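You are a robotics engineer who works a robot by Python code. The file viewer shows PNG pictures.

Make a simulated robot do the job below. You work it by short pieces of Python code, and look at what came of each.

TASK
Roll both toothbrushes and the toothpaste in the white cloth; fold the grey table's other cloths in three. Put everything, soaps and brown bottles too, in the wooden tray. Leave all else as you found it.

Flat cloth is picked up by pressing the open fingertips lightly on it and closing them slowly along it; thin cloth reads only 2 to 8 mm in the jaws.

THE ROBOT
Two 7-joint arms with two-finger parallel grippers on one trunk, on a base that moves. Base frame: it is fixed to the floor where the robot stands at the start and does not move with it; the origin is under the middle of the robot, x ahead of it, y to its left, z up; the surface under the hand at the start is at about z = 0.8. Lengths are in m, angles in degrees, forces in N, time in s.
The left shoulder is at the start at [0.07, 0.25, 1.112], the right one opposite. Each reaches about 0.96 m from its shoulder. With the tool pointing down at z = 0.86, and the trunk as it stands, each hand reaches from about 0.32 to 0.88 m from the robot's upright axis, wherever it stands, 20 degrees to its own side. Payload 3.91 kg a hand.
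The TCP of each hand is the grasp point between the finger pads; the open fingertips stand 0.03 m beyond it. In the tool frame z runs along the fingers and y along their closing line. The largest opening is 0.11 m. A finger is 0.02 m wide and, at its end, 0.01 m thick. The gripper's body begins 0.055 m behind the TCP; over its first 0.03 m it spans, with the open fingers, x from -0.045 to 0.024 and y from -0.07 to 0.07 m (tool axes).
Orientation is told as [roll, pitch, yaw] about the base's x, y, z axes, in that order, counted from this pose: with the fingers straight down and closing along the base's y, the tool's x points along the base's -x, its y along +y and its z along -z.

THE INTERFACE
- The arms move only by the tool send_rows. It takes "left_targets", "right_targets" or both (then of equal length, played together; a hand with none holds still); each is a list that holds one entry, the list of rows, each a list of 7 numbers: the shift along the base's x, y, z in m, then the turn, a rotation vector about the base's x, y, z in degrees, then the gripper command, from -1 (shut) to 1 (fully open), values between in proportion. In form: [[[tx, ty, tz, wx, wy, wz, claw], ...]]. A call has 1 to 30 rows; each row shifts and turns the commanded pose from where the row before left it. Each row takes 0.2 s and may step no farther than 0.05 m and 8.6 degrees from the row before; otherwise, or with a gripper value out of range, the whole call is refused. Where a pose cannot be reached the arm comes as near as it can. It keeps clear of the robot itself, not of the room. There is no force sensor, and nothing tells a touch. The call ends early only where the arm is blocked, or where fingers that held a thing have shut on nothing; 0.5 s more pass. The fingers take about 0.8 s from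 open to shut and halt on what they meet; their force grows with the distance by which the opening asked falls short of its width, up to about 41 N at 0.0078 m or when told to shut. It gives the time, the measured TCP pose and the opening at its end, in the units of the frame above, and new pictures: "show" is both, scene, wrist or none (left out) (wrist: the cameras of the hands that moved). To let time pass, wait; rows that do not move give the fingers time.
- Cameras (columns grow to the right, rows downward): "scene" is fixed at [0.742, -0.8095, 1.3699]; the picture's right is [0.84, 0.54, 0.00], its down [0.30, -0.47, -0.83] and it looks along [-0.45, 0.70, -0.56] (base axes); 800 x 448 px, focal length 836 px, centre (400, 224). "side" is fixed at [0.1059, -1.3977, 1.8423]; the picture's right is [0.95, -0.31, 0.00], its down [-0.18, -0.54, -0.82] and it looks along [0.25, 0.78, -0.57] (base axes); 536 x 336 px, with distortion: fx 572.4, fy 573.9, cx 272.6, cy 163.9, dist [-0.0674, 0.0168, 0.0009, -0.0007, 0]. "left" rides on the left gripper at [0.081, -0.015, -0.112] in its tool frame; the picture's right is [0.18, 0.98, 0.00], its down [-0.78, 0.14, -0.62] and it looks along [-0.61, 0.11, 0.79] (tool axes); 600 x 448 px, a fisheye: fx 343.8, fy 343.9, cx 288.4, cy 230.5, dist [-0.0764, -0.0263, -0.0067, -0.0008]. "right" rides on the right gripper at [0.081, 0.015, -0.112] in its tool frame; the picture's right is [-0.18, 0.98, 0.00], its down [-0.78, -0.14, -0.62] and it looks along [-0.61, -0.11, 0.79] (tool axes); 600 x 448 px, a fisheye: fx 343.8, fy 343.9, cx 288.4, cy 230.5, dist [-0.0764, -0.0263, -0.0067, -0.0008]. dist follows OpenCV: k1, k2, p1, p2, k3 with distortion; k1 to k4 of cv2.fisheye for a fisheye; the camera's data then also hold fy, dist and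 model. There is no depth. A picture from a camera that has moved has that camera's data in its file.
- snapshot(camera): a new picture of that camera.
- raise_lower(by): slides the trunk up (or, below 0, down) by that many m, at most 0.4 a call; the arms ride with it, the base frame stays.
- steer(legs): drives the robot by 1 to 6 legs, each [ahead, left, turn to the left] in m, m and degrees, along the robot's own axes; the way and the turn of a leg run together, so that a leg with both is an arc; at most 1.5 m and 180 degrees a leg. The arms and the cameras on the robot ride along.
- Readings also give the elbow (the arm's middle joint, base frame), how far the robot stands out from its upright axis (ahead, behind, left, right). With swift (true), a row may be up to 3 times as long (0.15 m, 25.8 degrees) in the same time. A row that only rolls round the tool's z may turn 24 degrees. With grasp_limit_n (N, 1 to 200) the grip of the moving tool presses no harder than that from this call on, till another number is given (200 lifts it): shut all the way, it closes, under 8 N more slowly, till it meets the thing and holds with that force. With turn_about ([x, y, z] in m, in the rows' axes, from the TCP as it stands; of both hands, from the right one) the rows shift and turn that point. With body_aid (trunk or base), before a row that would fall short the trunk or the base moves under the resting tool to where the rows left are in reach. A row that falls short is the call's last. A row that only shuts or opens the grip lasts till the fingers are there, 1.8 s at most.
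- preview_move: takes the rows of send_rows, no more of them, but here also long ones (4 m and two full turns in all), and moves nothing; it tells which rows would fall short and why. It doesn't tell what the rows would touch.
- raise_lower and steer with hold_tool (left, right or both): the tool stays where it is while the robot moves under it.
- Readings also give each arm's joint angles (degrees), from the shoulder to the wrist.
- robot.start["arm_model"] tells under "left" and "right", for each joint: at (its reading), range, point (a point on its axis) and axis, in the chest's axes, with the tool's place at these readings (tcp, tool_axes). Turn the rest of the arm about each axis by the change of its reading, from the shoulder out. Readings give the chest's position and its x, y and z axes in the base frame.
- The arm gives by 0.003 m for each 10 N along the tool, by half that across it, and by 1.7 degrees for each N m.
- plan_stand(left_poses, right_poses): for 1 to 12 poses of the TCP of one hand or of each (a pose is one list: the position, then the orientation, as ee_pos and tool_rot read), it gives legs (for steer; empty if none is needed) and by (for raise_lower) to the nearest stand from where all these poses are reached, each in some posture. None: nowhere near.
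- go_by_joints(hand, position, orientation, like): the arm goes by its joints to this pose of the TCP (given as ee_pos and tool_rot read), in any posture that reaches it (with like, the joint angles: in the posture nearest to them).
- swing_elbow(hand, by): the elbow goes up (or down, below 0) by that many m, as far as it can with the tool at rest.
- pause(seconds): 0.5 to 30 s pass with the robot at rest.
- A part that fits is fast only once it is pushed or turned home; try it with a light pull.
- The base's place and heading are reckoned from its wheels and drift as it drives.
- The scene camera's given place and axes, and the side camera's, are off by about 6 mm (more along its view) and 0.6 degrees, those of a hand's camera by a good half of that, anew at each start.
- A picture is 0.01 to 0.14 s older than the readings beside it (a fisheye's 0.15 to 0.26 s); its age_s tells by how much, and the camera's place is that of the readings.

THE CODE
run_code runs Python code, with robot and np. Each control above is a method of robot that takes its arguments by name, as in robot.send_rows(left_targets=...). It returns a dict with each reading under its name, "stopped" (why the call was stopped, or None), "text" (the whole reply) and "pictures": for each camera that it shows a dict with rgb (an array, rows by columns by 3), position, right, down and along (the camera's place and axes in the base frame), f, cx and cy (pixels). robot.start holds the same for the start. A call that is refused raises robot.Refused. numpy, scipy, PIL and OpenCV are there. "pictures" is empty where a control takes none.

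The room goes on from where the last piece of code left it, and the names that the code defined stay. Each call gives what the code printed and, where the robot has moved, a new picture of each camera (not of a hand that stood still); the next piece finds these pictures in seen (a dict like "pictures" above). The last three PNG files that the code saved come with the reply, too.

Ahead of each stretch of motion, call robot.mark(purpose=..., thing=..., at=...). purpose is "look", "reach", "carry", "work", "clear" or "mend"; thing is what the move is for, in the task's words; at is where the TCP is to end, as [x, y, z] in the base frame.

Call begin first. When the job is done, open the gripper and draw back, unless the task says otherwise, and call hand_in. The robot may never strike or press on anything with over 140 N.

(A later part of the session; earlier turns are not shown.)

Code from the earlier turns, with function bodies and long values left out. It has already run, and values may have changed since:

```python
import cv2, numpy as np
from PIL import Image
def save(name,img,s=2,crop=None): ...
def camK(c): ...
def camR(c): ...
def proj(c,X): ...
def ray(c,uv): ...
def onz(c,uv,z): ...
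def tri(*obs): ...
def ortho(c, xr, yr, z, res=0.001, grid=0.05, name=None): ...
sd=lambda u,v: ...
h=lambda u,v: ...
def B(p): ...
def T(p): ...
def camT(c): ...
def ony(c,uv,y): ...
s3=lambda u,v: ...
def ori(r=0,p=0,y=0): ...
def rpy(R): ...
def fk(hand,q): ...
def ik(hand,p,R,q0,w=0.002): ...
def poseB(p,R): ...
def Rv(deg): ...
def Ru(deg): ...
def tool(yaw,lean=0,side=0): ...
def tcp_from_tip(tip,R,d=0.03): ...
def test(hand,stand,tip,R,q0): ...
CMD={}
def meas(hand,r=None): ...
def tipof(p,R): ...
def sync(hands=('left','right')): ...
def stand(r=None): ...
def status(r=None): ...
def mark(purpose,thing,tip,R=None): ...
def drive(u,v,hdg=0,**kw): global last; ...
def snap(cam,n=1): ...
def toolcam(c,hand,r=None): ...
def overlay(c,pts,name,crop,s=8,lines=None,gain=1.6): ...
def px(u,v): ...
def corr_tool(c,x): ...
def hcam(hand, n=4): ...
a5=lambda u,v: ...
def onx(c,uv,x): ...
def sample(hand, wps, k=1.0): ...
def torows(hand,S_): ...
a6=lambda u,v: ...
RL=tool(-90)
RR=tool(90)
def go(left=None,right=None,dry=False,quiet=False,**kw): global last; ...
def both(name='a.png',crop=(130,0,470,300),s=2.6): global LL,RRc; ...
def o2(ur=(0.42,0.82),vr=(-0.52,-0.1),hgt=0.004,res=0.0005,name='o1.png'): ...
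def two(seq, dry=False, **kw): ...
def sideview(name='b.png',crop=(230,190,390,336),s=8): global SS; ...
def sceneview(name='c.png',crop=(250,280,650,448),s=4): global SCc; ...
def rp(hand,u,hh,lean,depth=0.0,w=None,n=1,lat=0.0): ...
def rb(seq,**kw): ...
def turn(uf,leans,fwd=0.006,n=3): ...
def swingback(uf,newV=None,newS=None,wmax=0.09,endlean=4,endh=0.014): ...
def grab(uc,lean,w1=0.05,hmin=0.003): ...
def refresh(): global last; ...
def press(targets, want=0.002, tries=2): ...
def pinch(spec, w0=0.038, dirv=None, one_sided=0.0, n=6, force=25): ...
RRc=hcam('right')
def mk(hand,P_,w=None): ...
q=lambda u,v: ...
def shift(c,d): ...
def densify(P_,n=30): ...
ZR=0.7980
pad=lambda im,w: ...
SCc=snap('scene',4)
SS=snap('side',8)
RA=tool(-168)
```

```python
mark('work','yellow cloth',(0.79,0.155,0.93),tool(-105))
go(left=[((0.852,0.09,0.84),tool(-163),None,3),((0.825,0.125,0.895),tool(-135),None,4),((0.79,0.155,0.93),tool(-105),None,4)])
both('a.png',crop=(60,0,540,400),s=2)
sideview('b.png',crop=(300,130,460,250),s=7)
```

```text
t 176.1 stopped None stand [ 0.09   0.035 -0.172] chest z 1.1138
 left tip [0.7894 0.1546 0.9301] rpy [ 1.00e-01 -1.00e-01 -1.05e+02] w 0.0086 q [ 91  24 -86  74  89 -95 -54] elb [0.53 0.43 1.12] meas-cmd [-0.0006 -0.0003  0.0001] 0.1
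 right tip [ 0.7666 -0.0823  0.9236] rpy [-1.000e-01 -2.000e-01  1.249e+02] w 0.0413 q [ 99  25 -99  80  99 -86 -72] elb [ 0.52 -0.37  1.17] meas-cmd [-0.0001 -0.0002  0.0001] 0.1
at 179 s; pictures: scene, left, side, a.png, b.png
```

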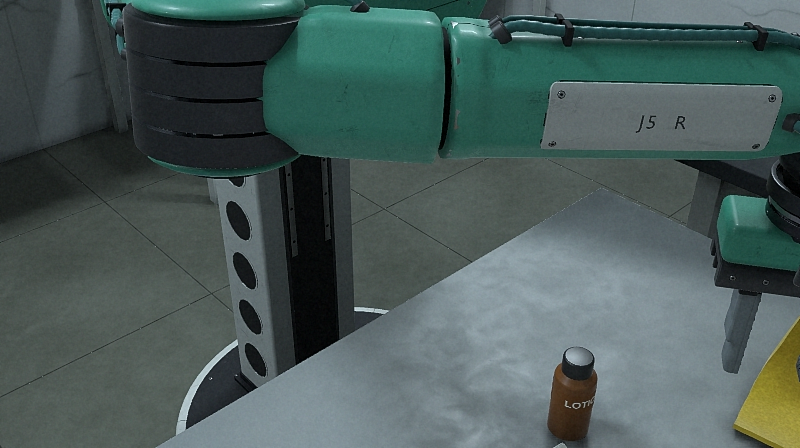

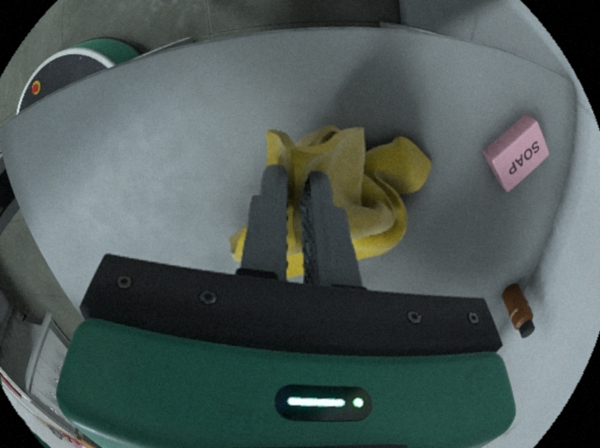

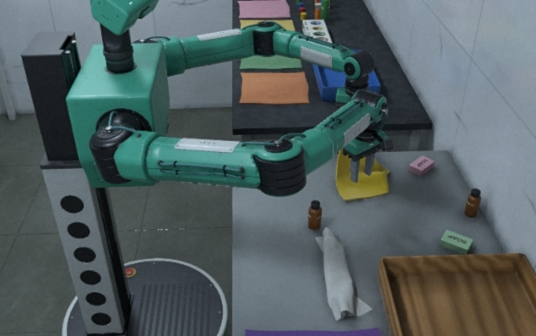

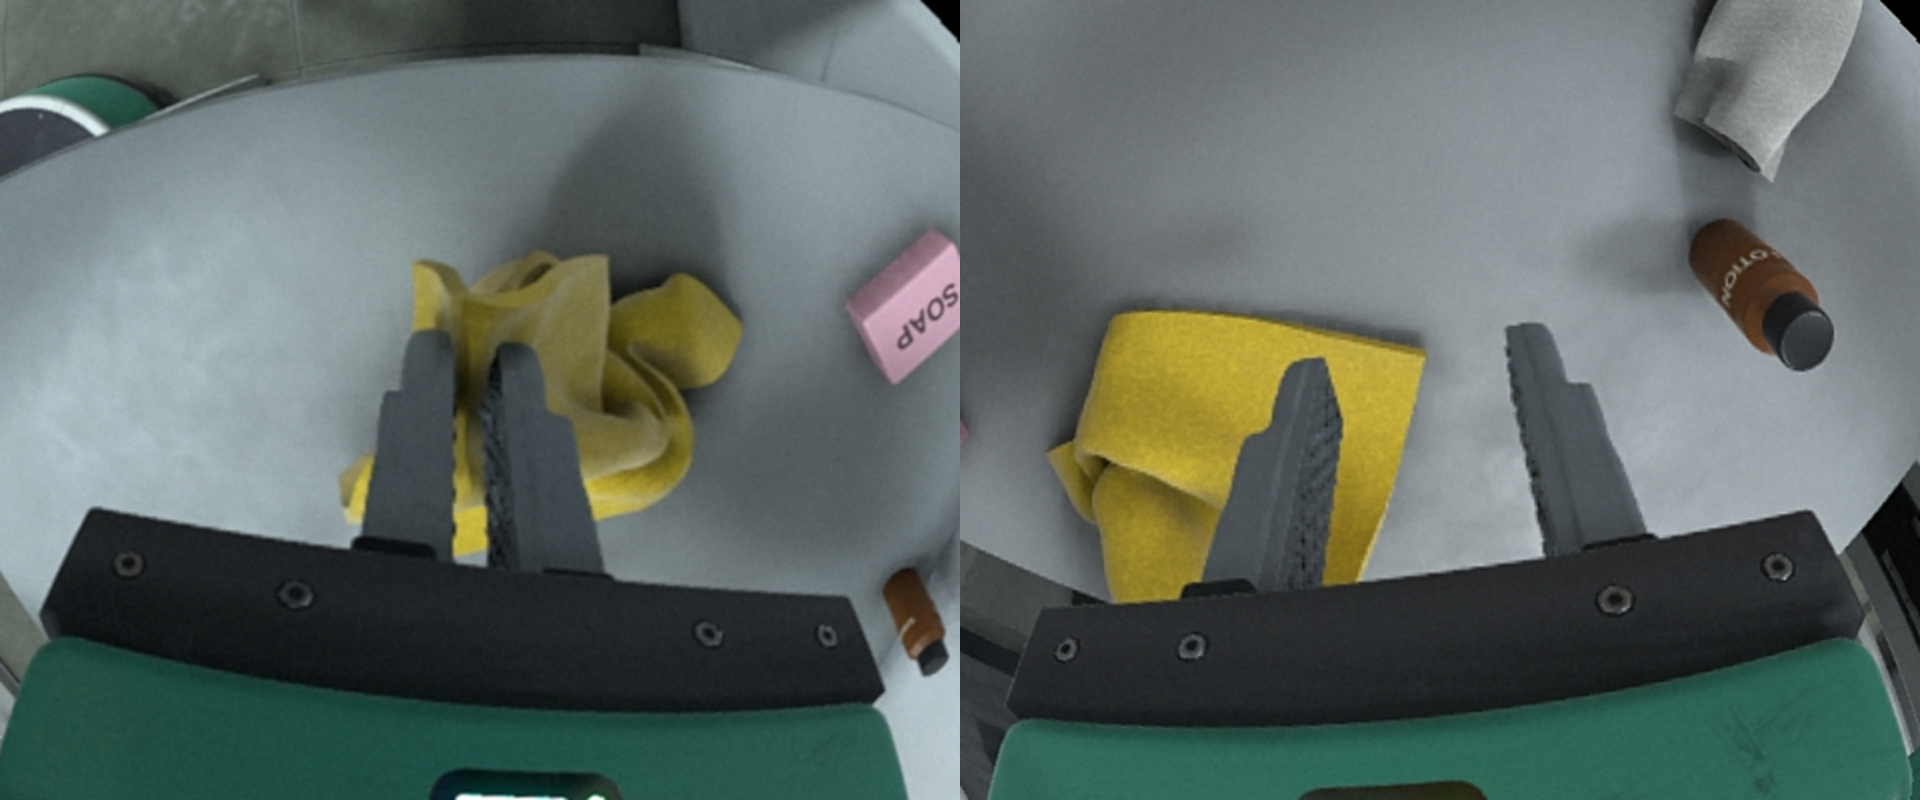

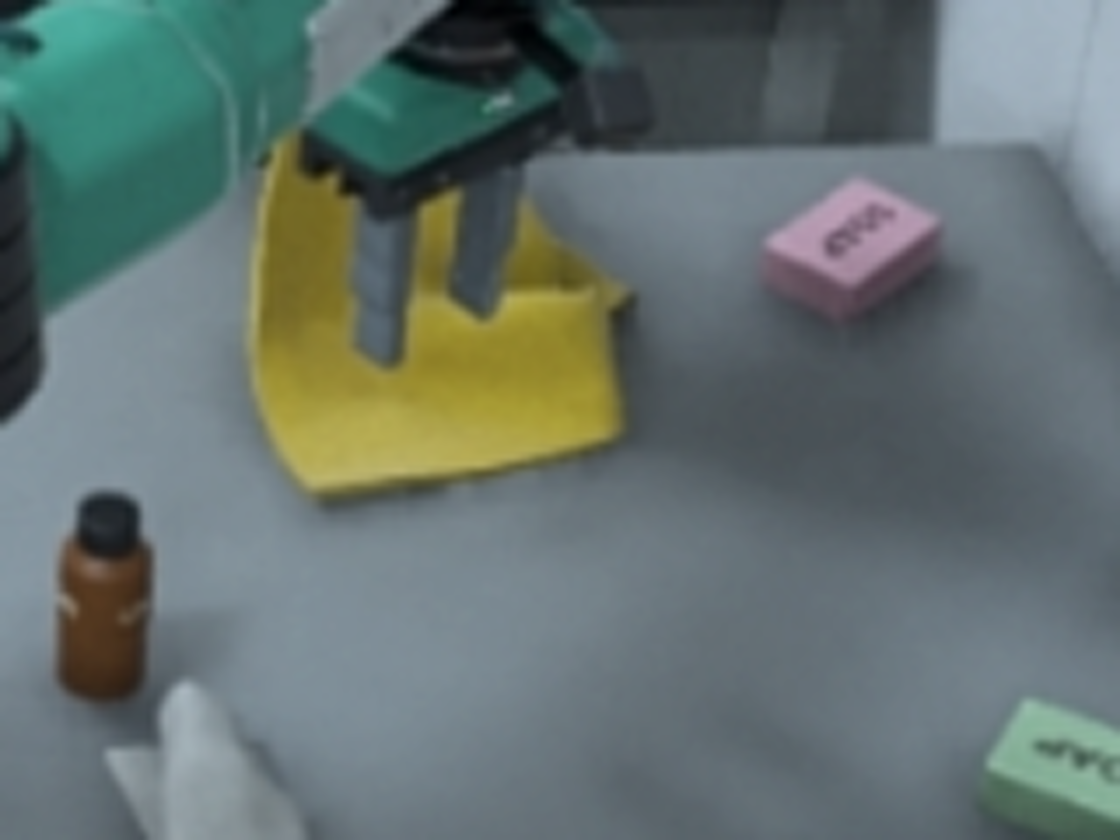

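```python
ortho(RRc,(0.68,0.94),(-0.10,0.12),ZR+0.005,res=0.0003,name='o1.png')
for uv in [(60+(1425-960)/2,350/2),(60+(1385-960)/2,520/2),(60+(1300-960)/2,328/2)]:
    print(onz(RRc,uv,ZR+0.004))
print(onz(SCc:=snap('scene',3),(734,428),0.805))
```

```text
[ 0.73940316 -0.02888051  0.802     ]
[0.71606757 0.07025919 0.802     ]
[ 0.7929454  -0.01698996  0.802     ]
[ 0.74537718 -0.03558152  0.805     ]
at 179 s; pictures: o1.png
```

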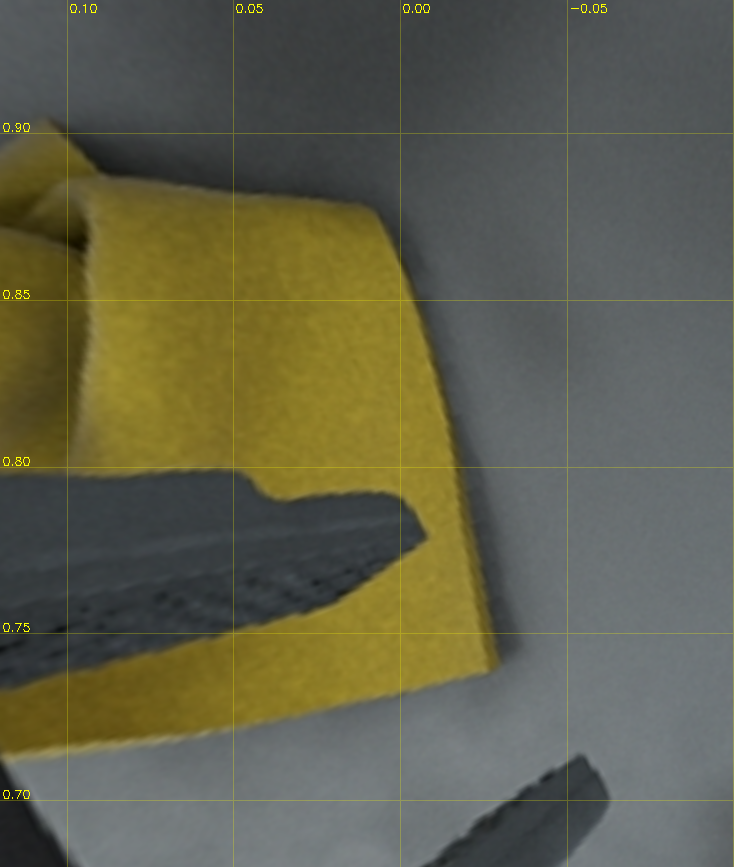

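```python
RBc=tool(103)
mark('reach','yellow cloth',(0.7605,0.0,0.801),RBc)
go(right=[((0.7605,-0.008,0.85),tool(105),0.038,4),((0.7605,0.0,0.81),RBc,None,3),((0.7605,0.0,0.8005),None,None,2)])
both('a.png',crop=(130,60,470,330),s=2.8)
```

```text
t 181.0 stopped None stand [ 0.09   0.035 -0.172] chest z 1.1191
 left tip [0.7894 0.1551 0.9297] rpy [ 0.000e+00 -1.000e-01 -1.051e+02] w 0.0086 q [ 90  24 -86  74  89 -94 -54] elb [0.53 0.43 1.12] meas-cmd [-0.0005  0.0002 -0.0003] 0.1
 right tip [ 7.601e-01 -3.000e-04  8.008e-01] rpy [1.000e-01 3.000e-01 1.031e+02] w 0.0382 q [  89   15 -103   74   93  -77  -44] elb [ 0.55 -0.3   1.11] meas-cmd [-0.0004 -0.0001  0.0003] 0.3
at 181 s; pictures: scene, right, side, a.png
```

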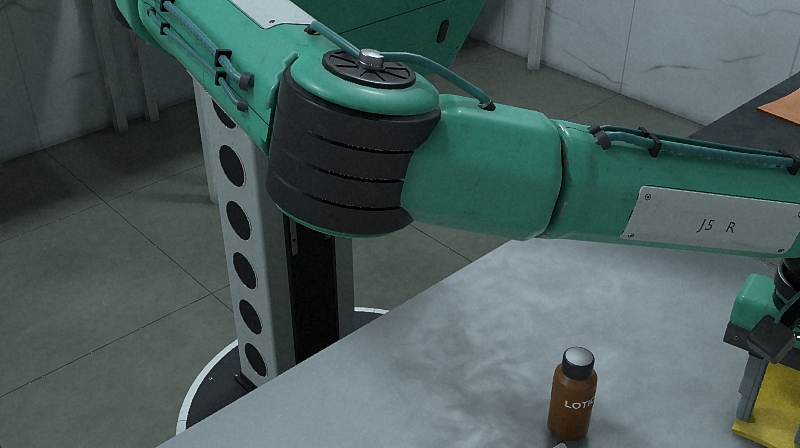

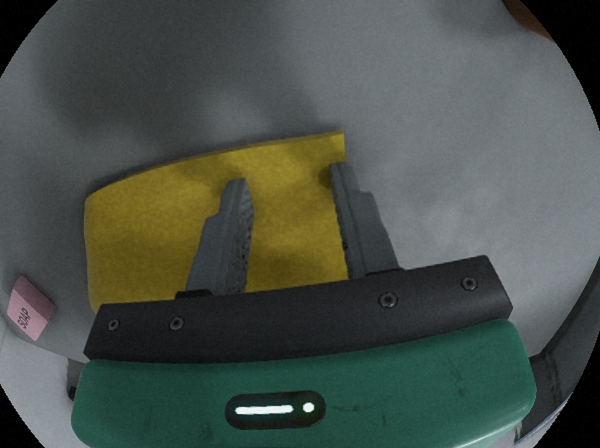

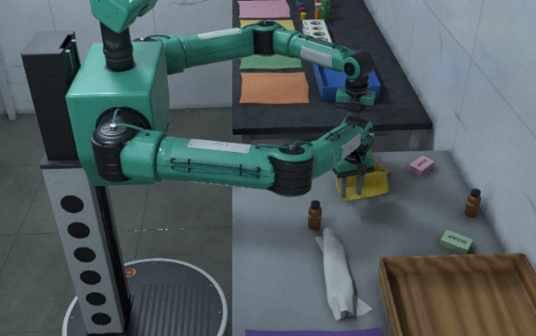

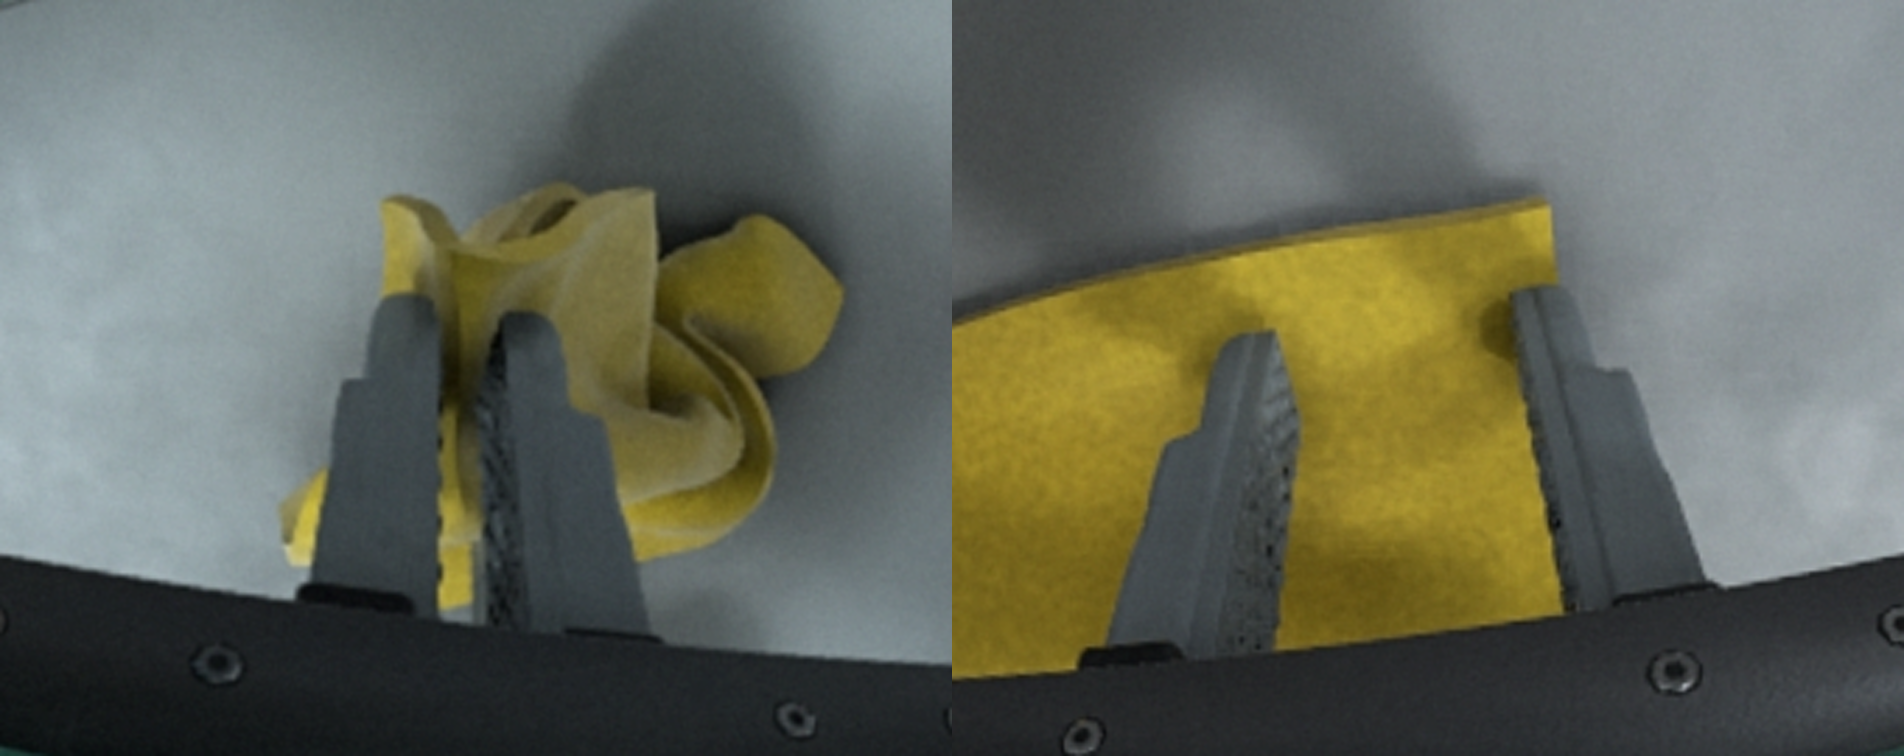

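```python
press(['right'],want=0.0025)
pinch({'right':(0,0,0)},w0=0.038,n=6,force=25)
both('a.png',crop=(130,60,470,330),s=2.8)
```

```text
t 181.6 stopped None stand [ 0.09   0.035 -0.172] chest z 1.1192
 left tip [0.789  0.155  0.9301] rpy [ 1.000e-01 -1.000e-01 -1.051e+02] w 0.0086 q [ 90  24 -86  74  89 -94 -54] elb [0.53 0.43 1.12] meas-cmd [-0.001   0.0001  0.0001] 0.2
 right tip [ 7.600e-01 -3.000e-04  7.995e-01] rpy [-1.000e-01  3.000e-01  1.031e+02] w 0.0382 q [  89   15 -103   74   92  -77  -44] elb [ 0.55 -0.3   1.11] meas-cmd [-0.0006 -0.0002  0.003 ] 0.3
t 185.0 stopped None stand [ 0.09   0.035 -0.172] chest z 1.119
 left tip [0.7892 0.155  0.9299] rpy [ 1.000e-01 -1.000e-01 -1.051e+02] w 0.0086 q [ 90  24 -86  74  89 -94 -55] elb [0.53 0.43 1.12] meas-cmd [-0.0008  0.     -0.0001] 0.2
 right tip [7.607e-01 4.000e-04 7.996e-01] rpy [-1.000e-01  1.000e-01  1.028e+02] w 0.0044 q [  89   15 -103   73   92  -77  -44] elb [ 0.55 -0.3   1.11] meas-cmd [0.0001 0.0004 0.0031] 0.2
at 186 s; pictures: scene, right, side, a.png
```

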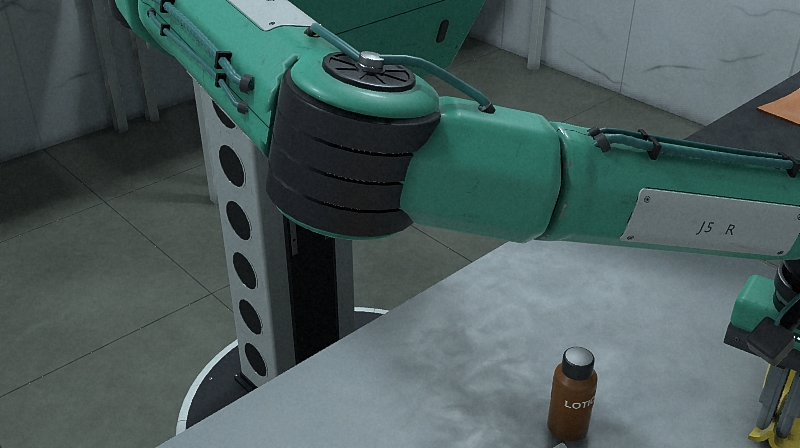

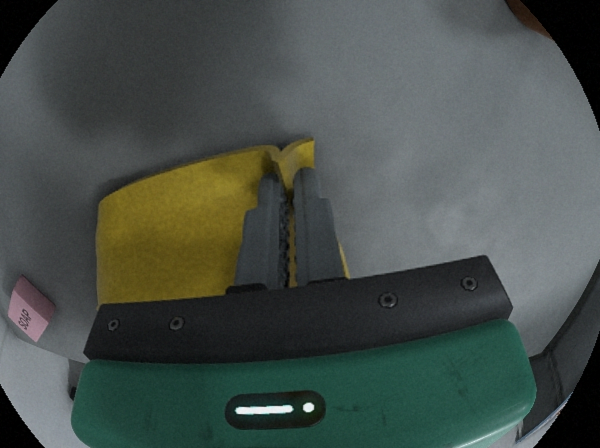

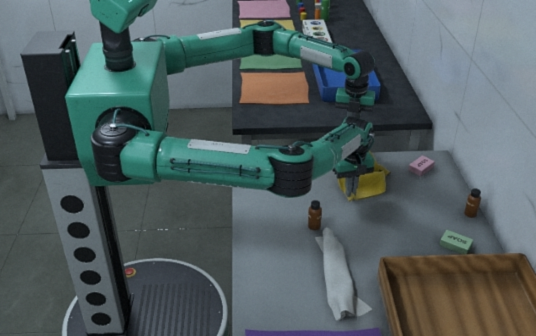

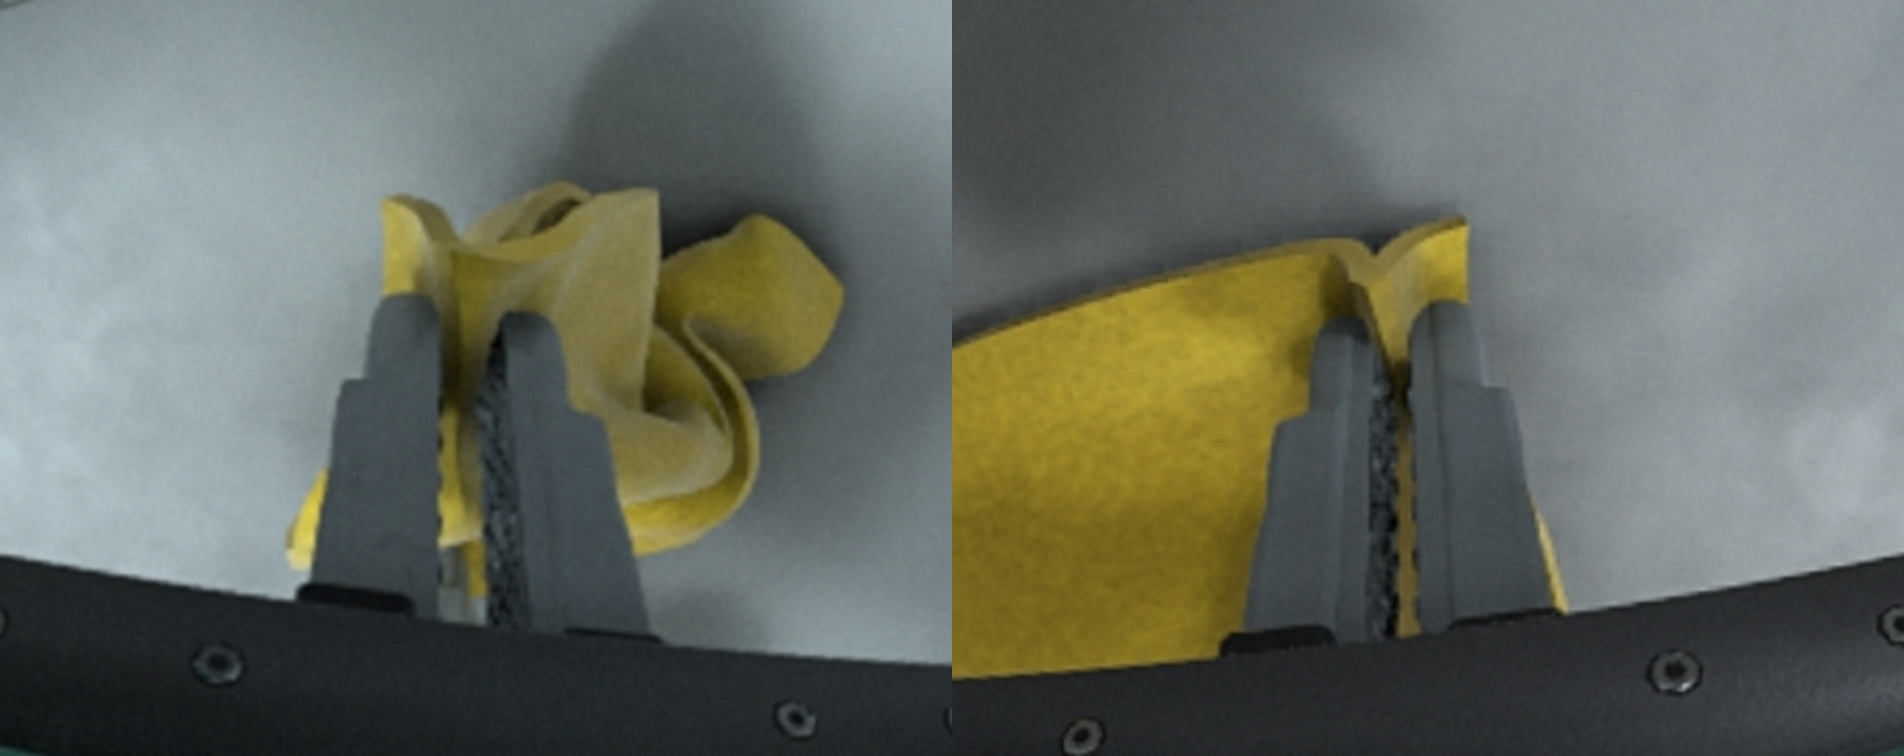

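```python
L=[((0.78,0.155,0.95),tool(-100),None,4),((0.74,0.15,1.03),RL,None,4),((0.70,0.15,1.10),RL,None,4)]
Rr=[((0.757,-0.02,0.90),tool(98),None,4),((0.733,-0.05,1.02),RR,None,4),((0.692,-0.06,1.095),RR,None,4)]
r=go(left=L,right=Rr,dry=True)
if 'every row' in r['text']:
    mark('work','yellow cloth',(0.70,0.15,1.10),RL)
    go(left=L,right=Rr)
    both('a.png',crop=(60,0,540,400),s=2)
    sideview('b.png',crop=(260,40,420,230),s=6)
    sceneview('c.png',crop=(400,0,800,448),s=2.5)
```

```text
12 rows: every row is in reach
t 188.5 stopped None stand [ 0.09   0.035 -0.172] chest z 1.1116
 left tip [0.6992 0.1502 1.0996] rpy [  0.2   0.1 -90.1] w 0.0083 q [ 109   28  -86   86  106 -104  -29] elb [0.5  0.45 1.23] meas-cmd [-0.0009  0.0002 -0.0004] 0.2
 right tip [ 0.6928 -0.0602  1.0958] rpy [-0.1  0.3 90.2] w 0.0042 q [113  26 -92  87 110 -99 -28] elb [ 0.5  -0.37  1.25] meas-cmd [ 0.0007 -0.      0.0008] 0.4
at 189 s; pictures: scene, right, left, side, a.png, b.png, c.png
```

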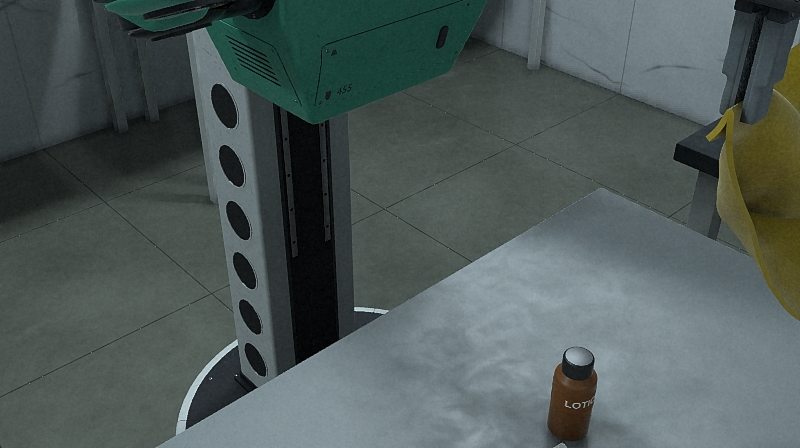

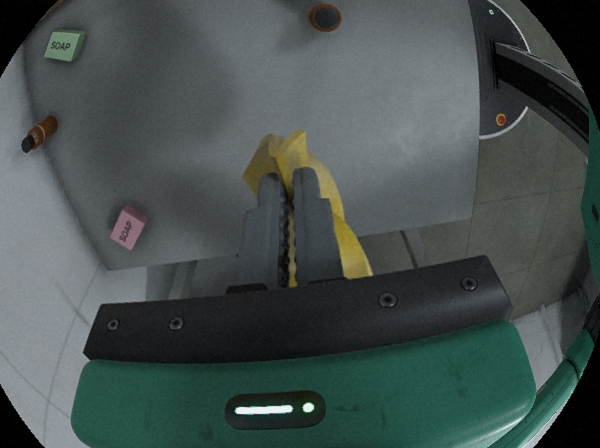

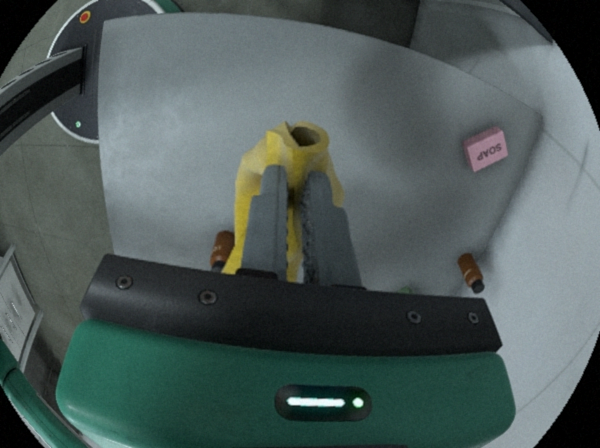

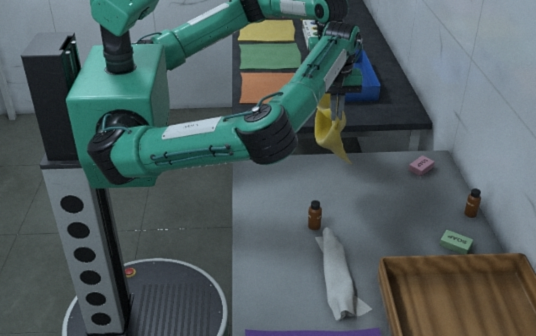

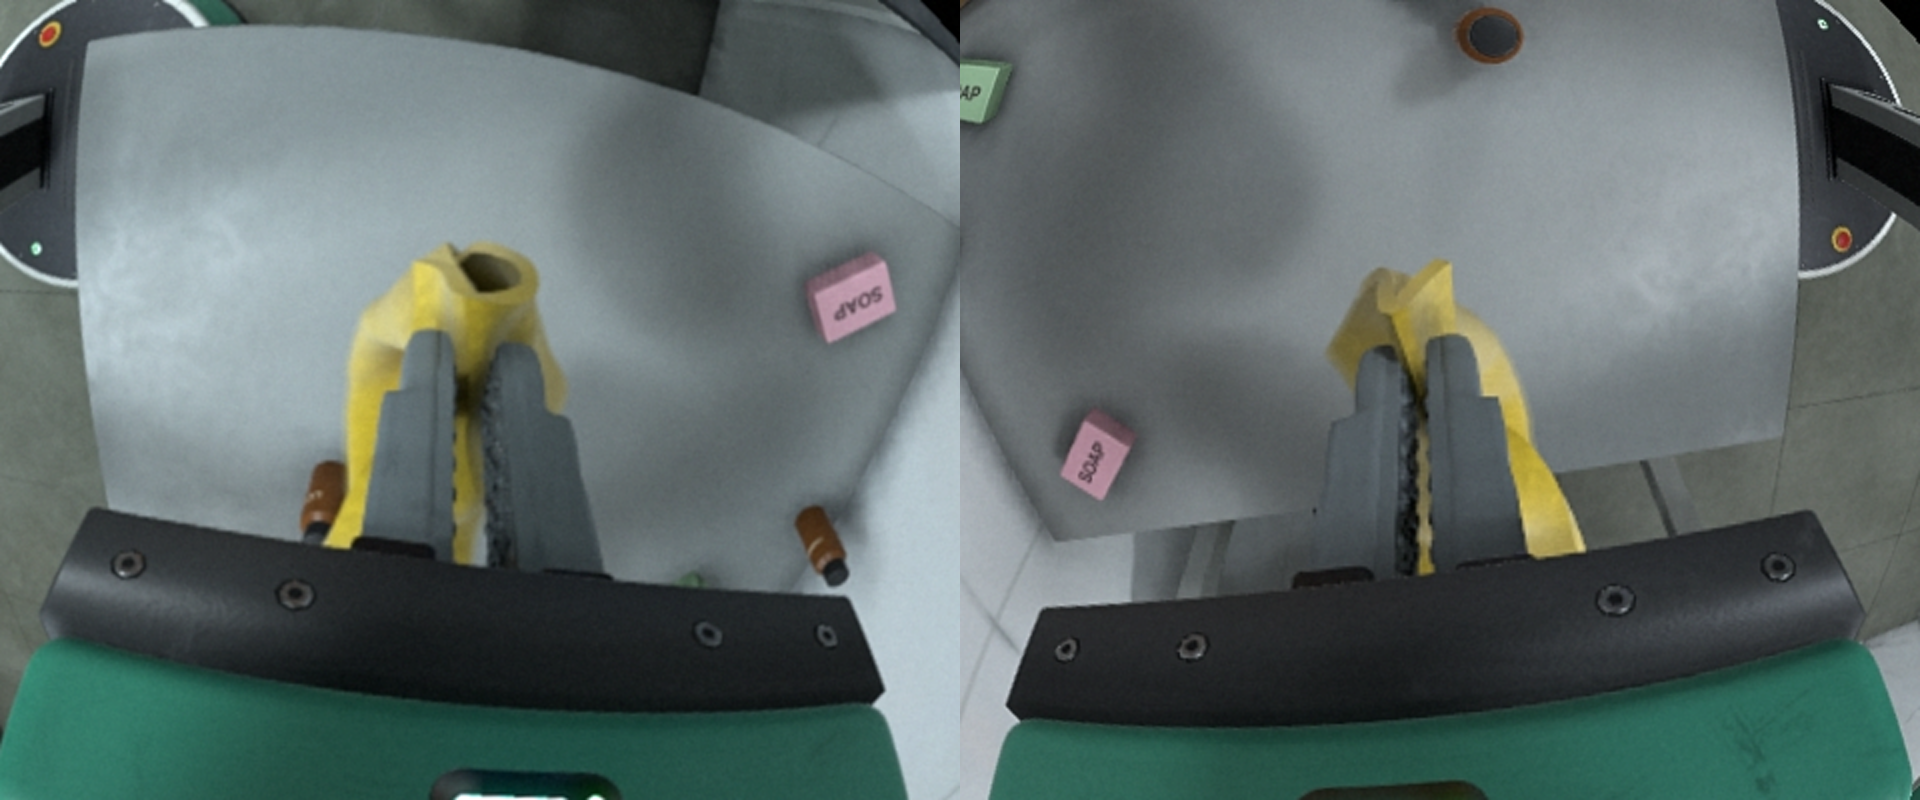

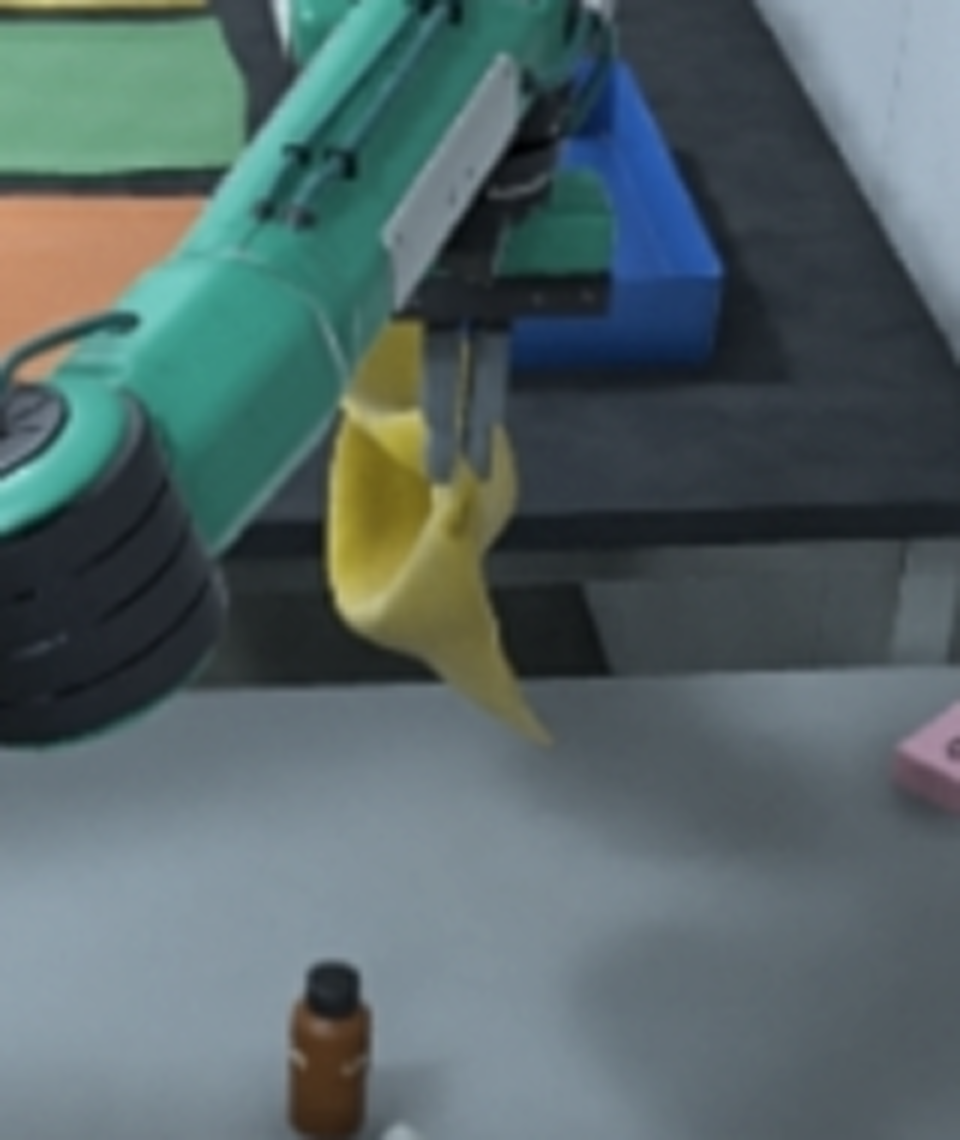

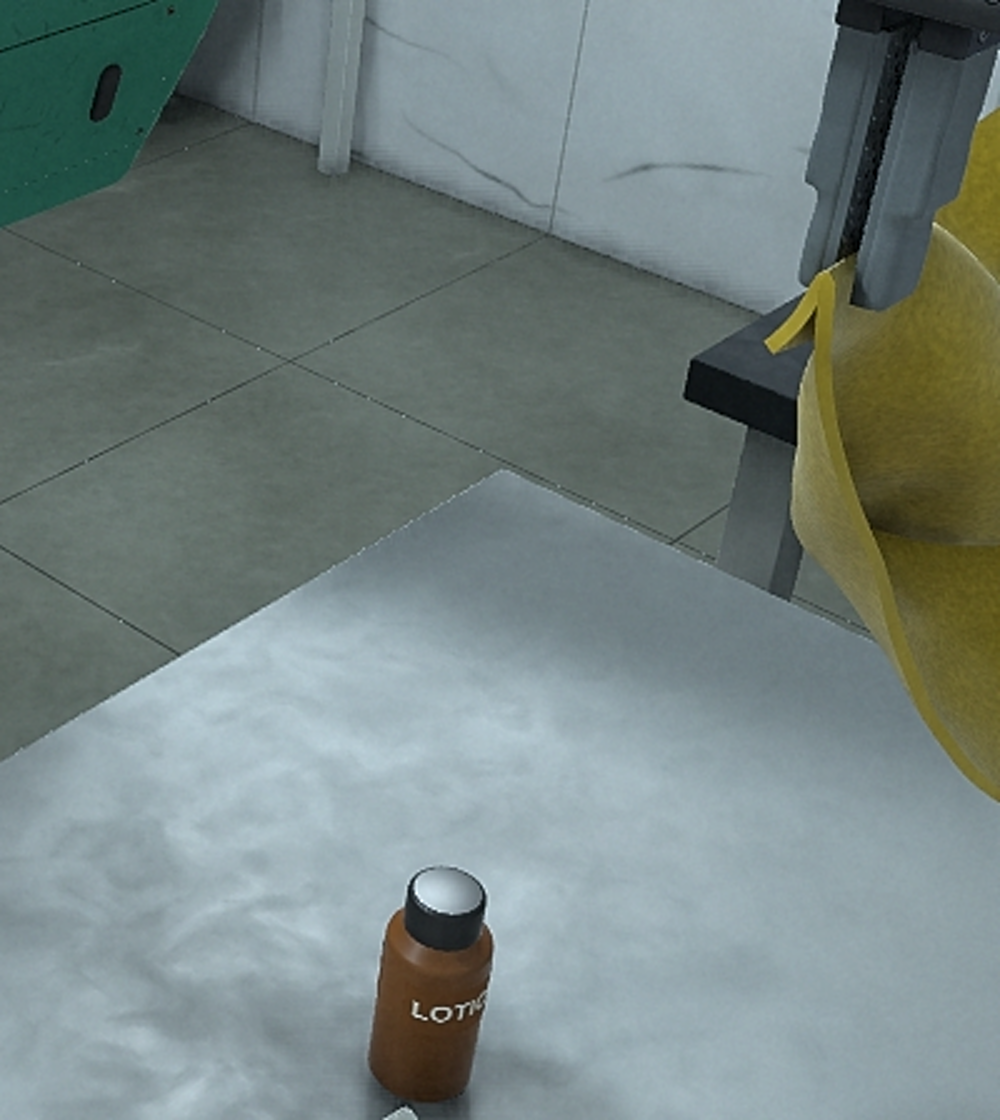

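```python
am=robot.start['arm_model']
print([ (j['range']) for j in am['left']['joints']] if 'joints' in am['left'] else am['left'].keys())
print(tool(-90,0,-65).round(2))
def pathT(ub=0.60,vb=0.02,zb=1.19,ang=66,d=0.235,ln=-20,n=4):
    L=[];Rr=[]
    pl=tipof(*CMD['left']);pr=tipof(*CMD['right'])
    for k in range(1,n+1):
        s=k/n; b=pr+(np.array([ub,vb,zb])-pr)*s; a=np.radians(ang*s); dd=0.21+(d-0.21)*s
        L.append((b+[0.008,dd*np.cos(a),-dd*np.sin(a)+0.005],tool(-90,0,-ang*s),None,3))
        Rr.append((b,tool(90,ln*s,0),None,3))
    return L,Rr
for ln in (0,-20):
    L,Rr=pathT(ln=ln); print(L[-1][0]); r=go(left=L,right=Rr,dry=True)
print(proj(SCc,[L[-1][0],Rr[-1][0]]))
```

```text
dict_keys(['at', 'range', 'point', 'axis', 'slides', 'tcp', 'tool_axes'])
[[-0.    1.    0.  ]
 [ 0.42  0.   -0.91]
 [-0.91 -0.   -0.42]]
[0.608      0.11558311 0.98031682]
12 rows: every row is in reach
[0.608      0.11558311 0.98031682]
12 rows: every row is in reach
[[722.94132089 142.99876366]
 [708.4697154  -60.18679335]]
at 189 s; pictures: scene, side
```

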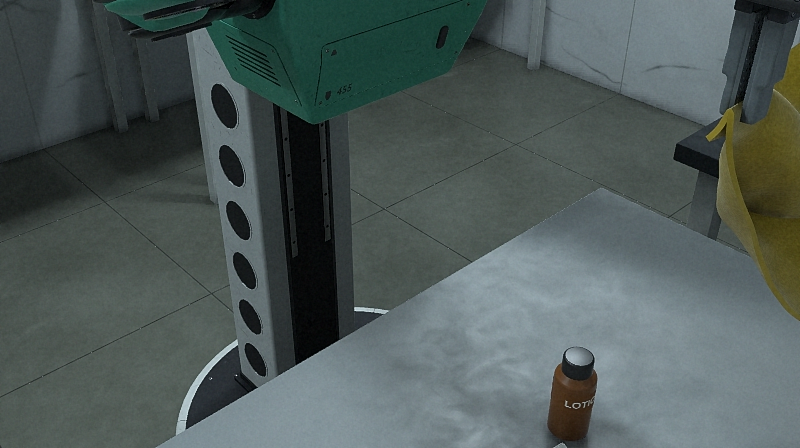

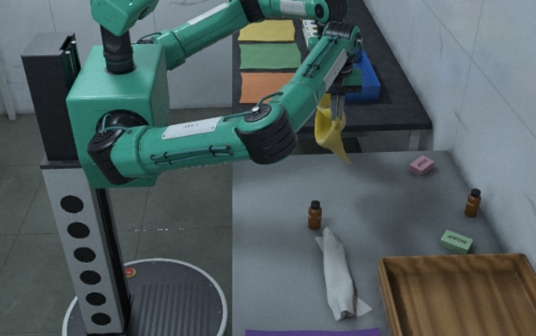

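```python
L,Rr=pathT(ub=0.59,vb=0.02,zb=1.19,ang=66,d=0.226,ln=0)
r=go(left=L,right=Rr,dry=True)
if 'every row' in r['text']:
    mark('mend','yellow cloth',L[-1][0],L[-1][1])
    go(left=L,right=Rr)
    both('a.png',crop=(60,0,540,400),s=2)
    sideview('b.png',crop=(240,20,400,230),s=5)
    sceneview('c.png',crop=(500,0,800,448),s=2.5)
```

```text
12 rows: every row is in reach
t 192.2 stopped None stand [ 0.09   0.035 -0.172] chest z 1.1107
 left tip [0.5972 0.1127 0.9894] rpy [  0.1 -66.2 -90. ] w 0.0083 q [ 69  57 -69 117 125 -44 -49] elb [0.38 0.61 1.03] meas-cmd [-0.0009  0.0008  0.0008] 0.2
 right tip [0.59   0.0216 1.19  ] rpy [ 0.   0.4 89.7] w 0.0042 q [ 122   18  -85   90  121 -104  -13] elb [ 0.49 -0.32  1.32] meas-cmd [-0.      0.0018 -0.    ] 0.5
at 194 s; pictures: scene, right, left, side, a.png, b.png, c.png
```

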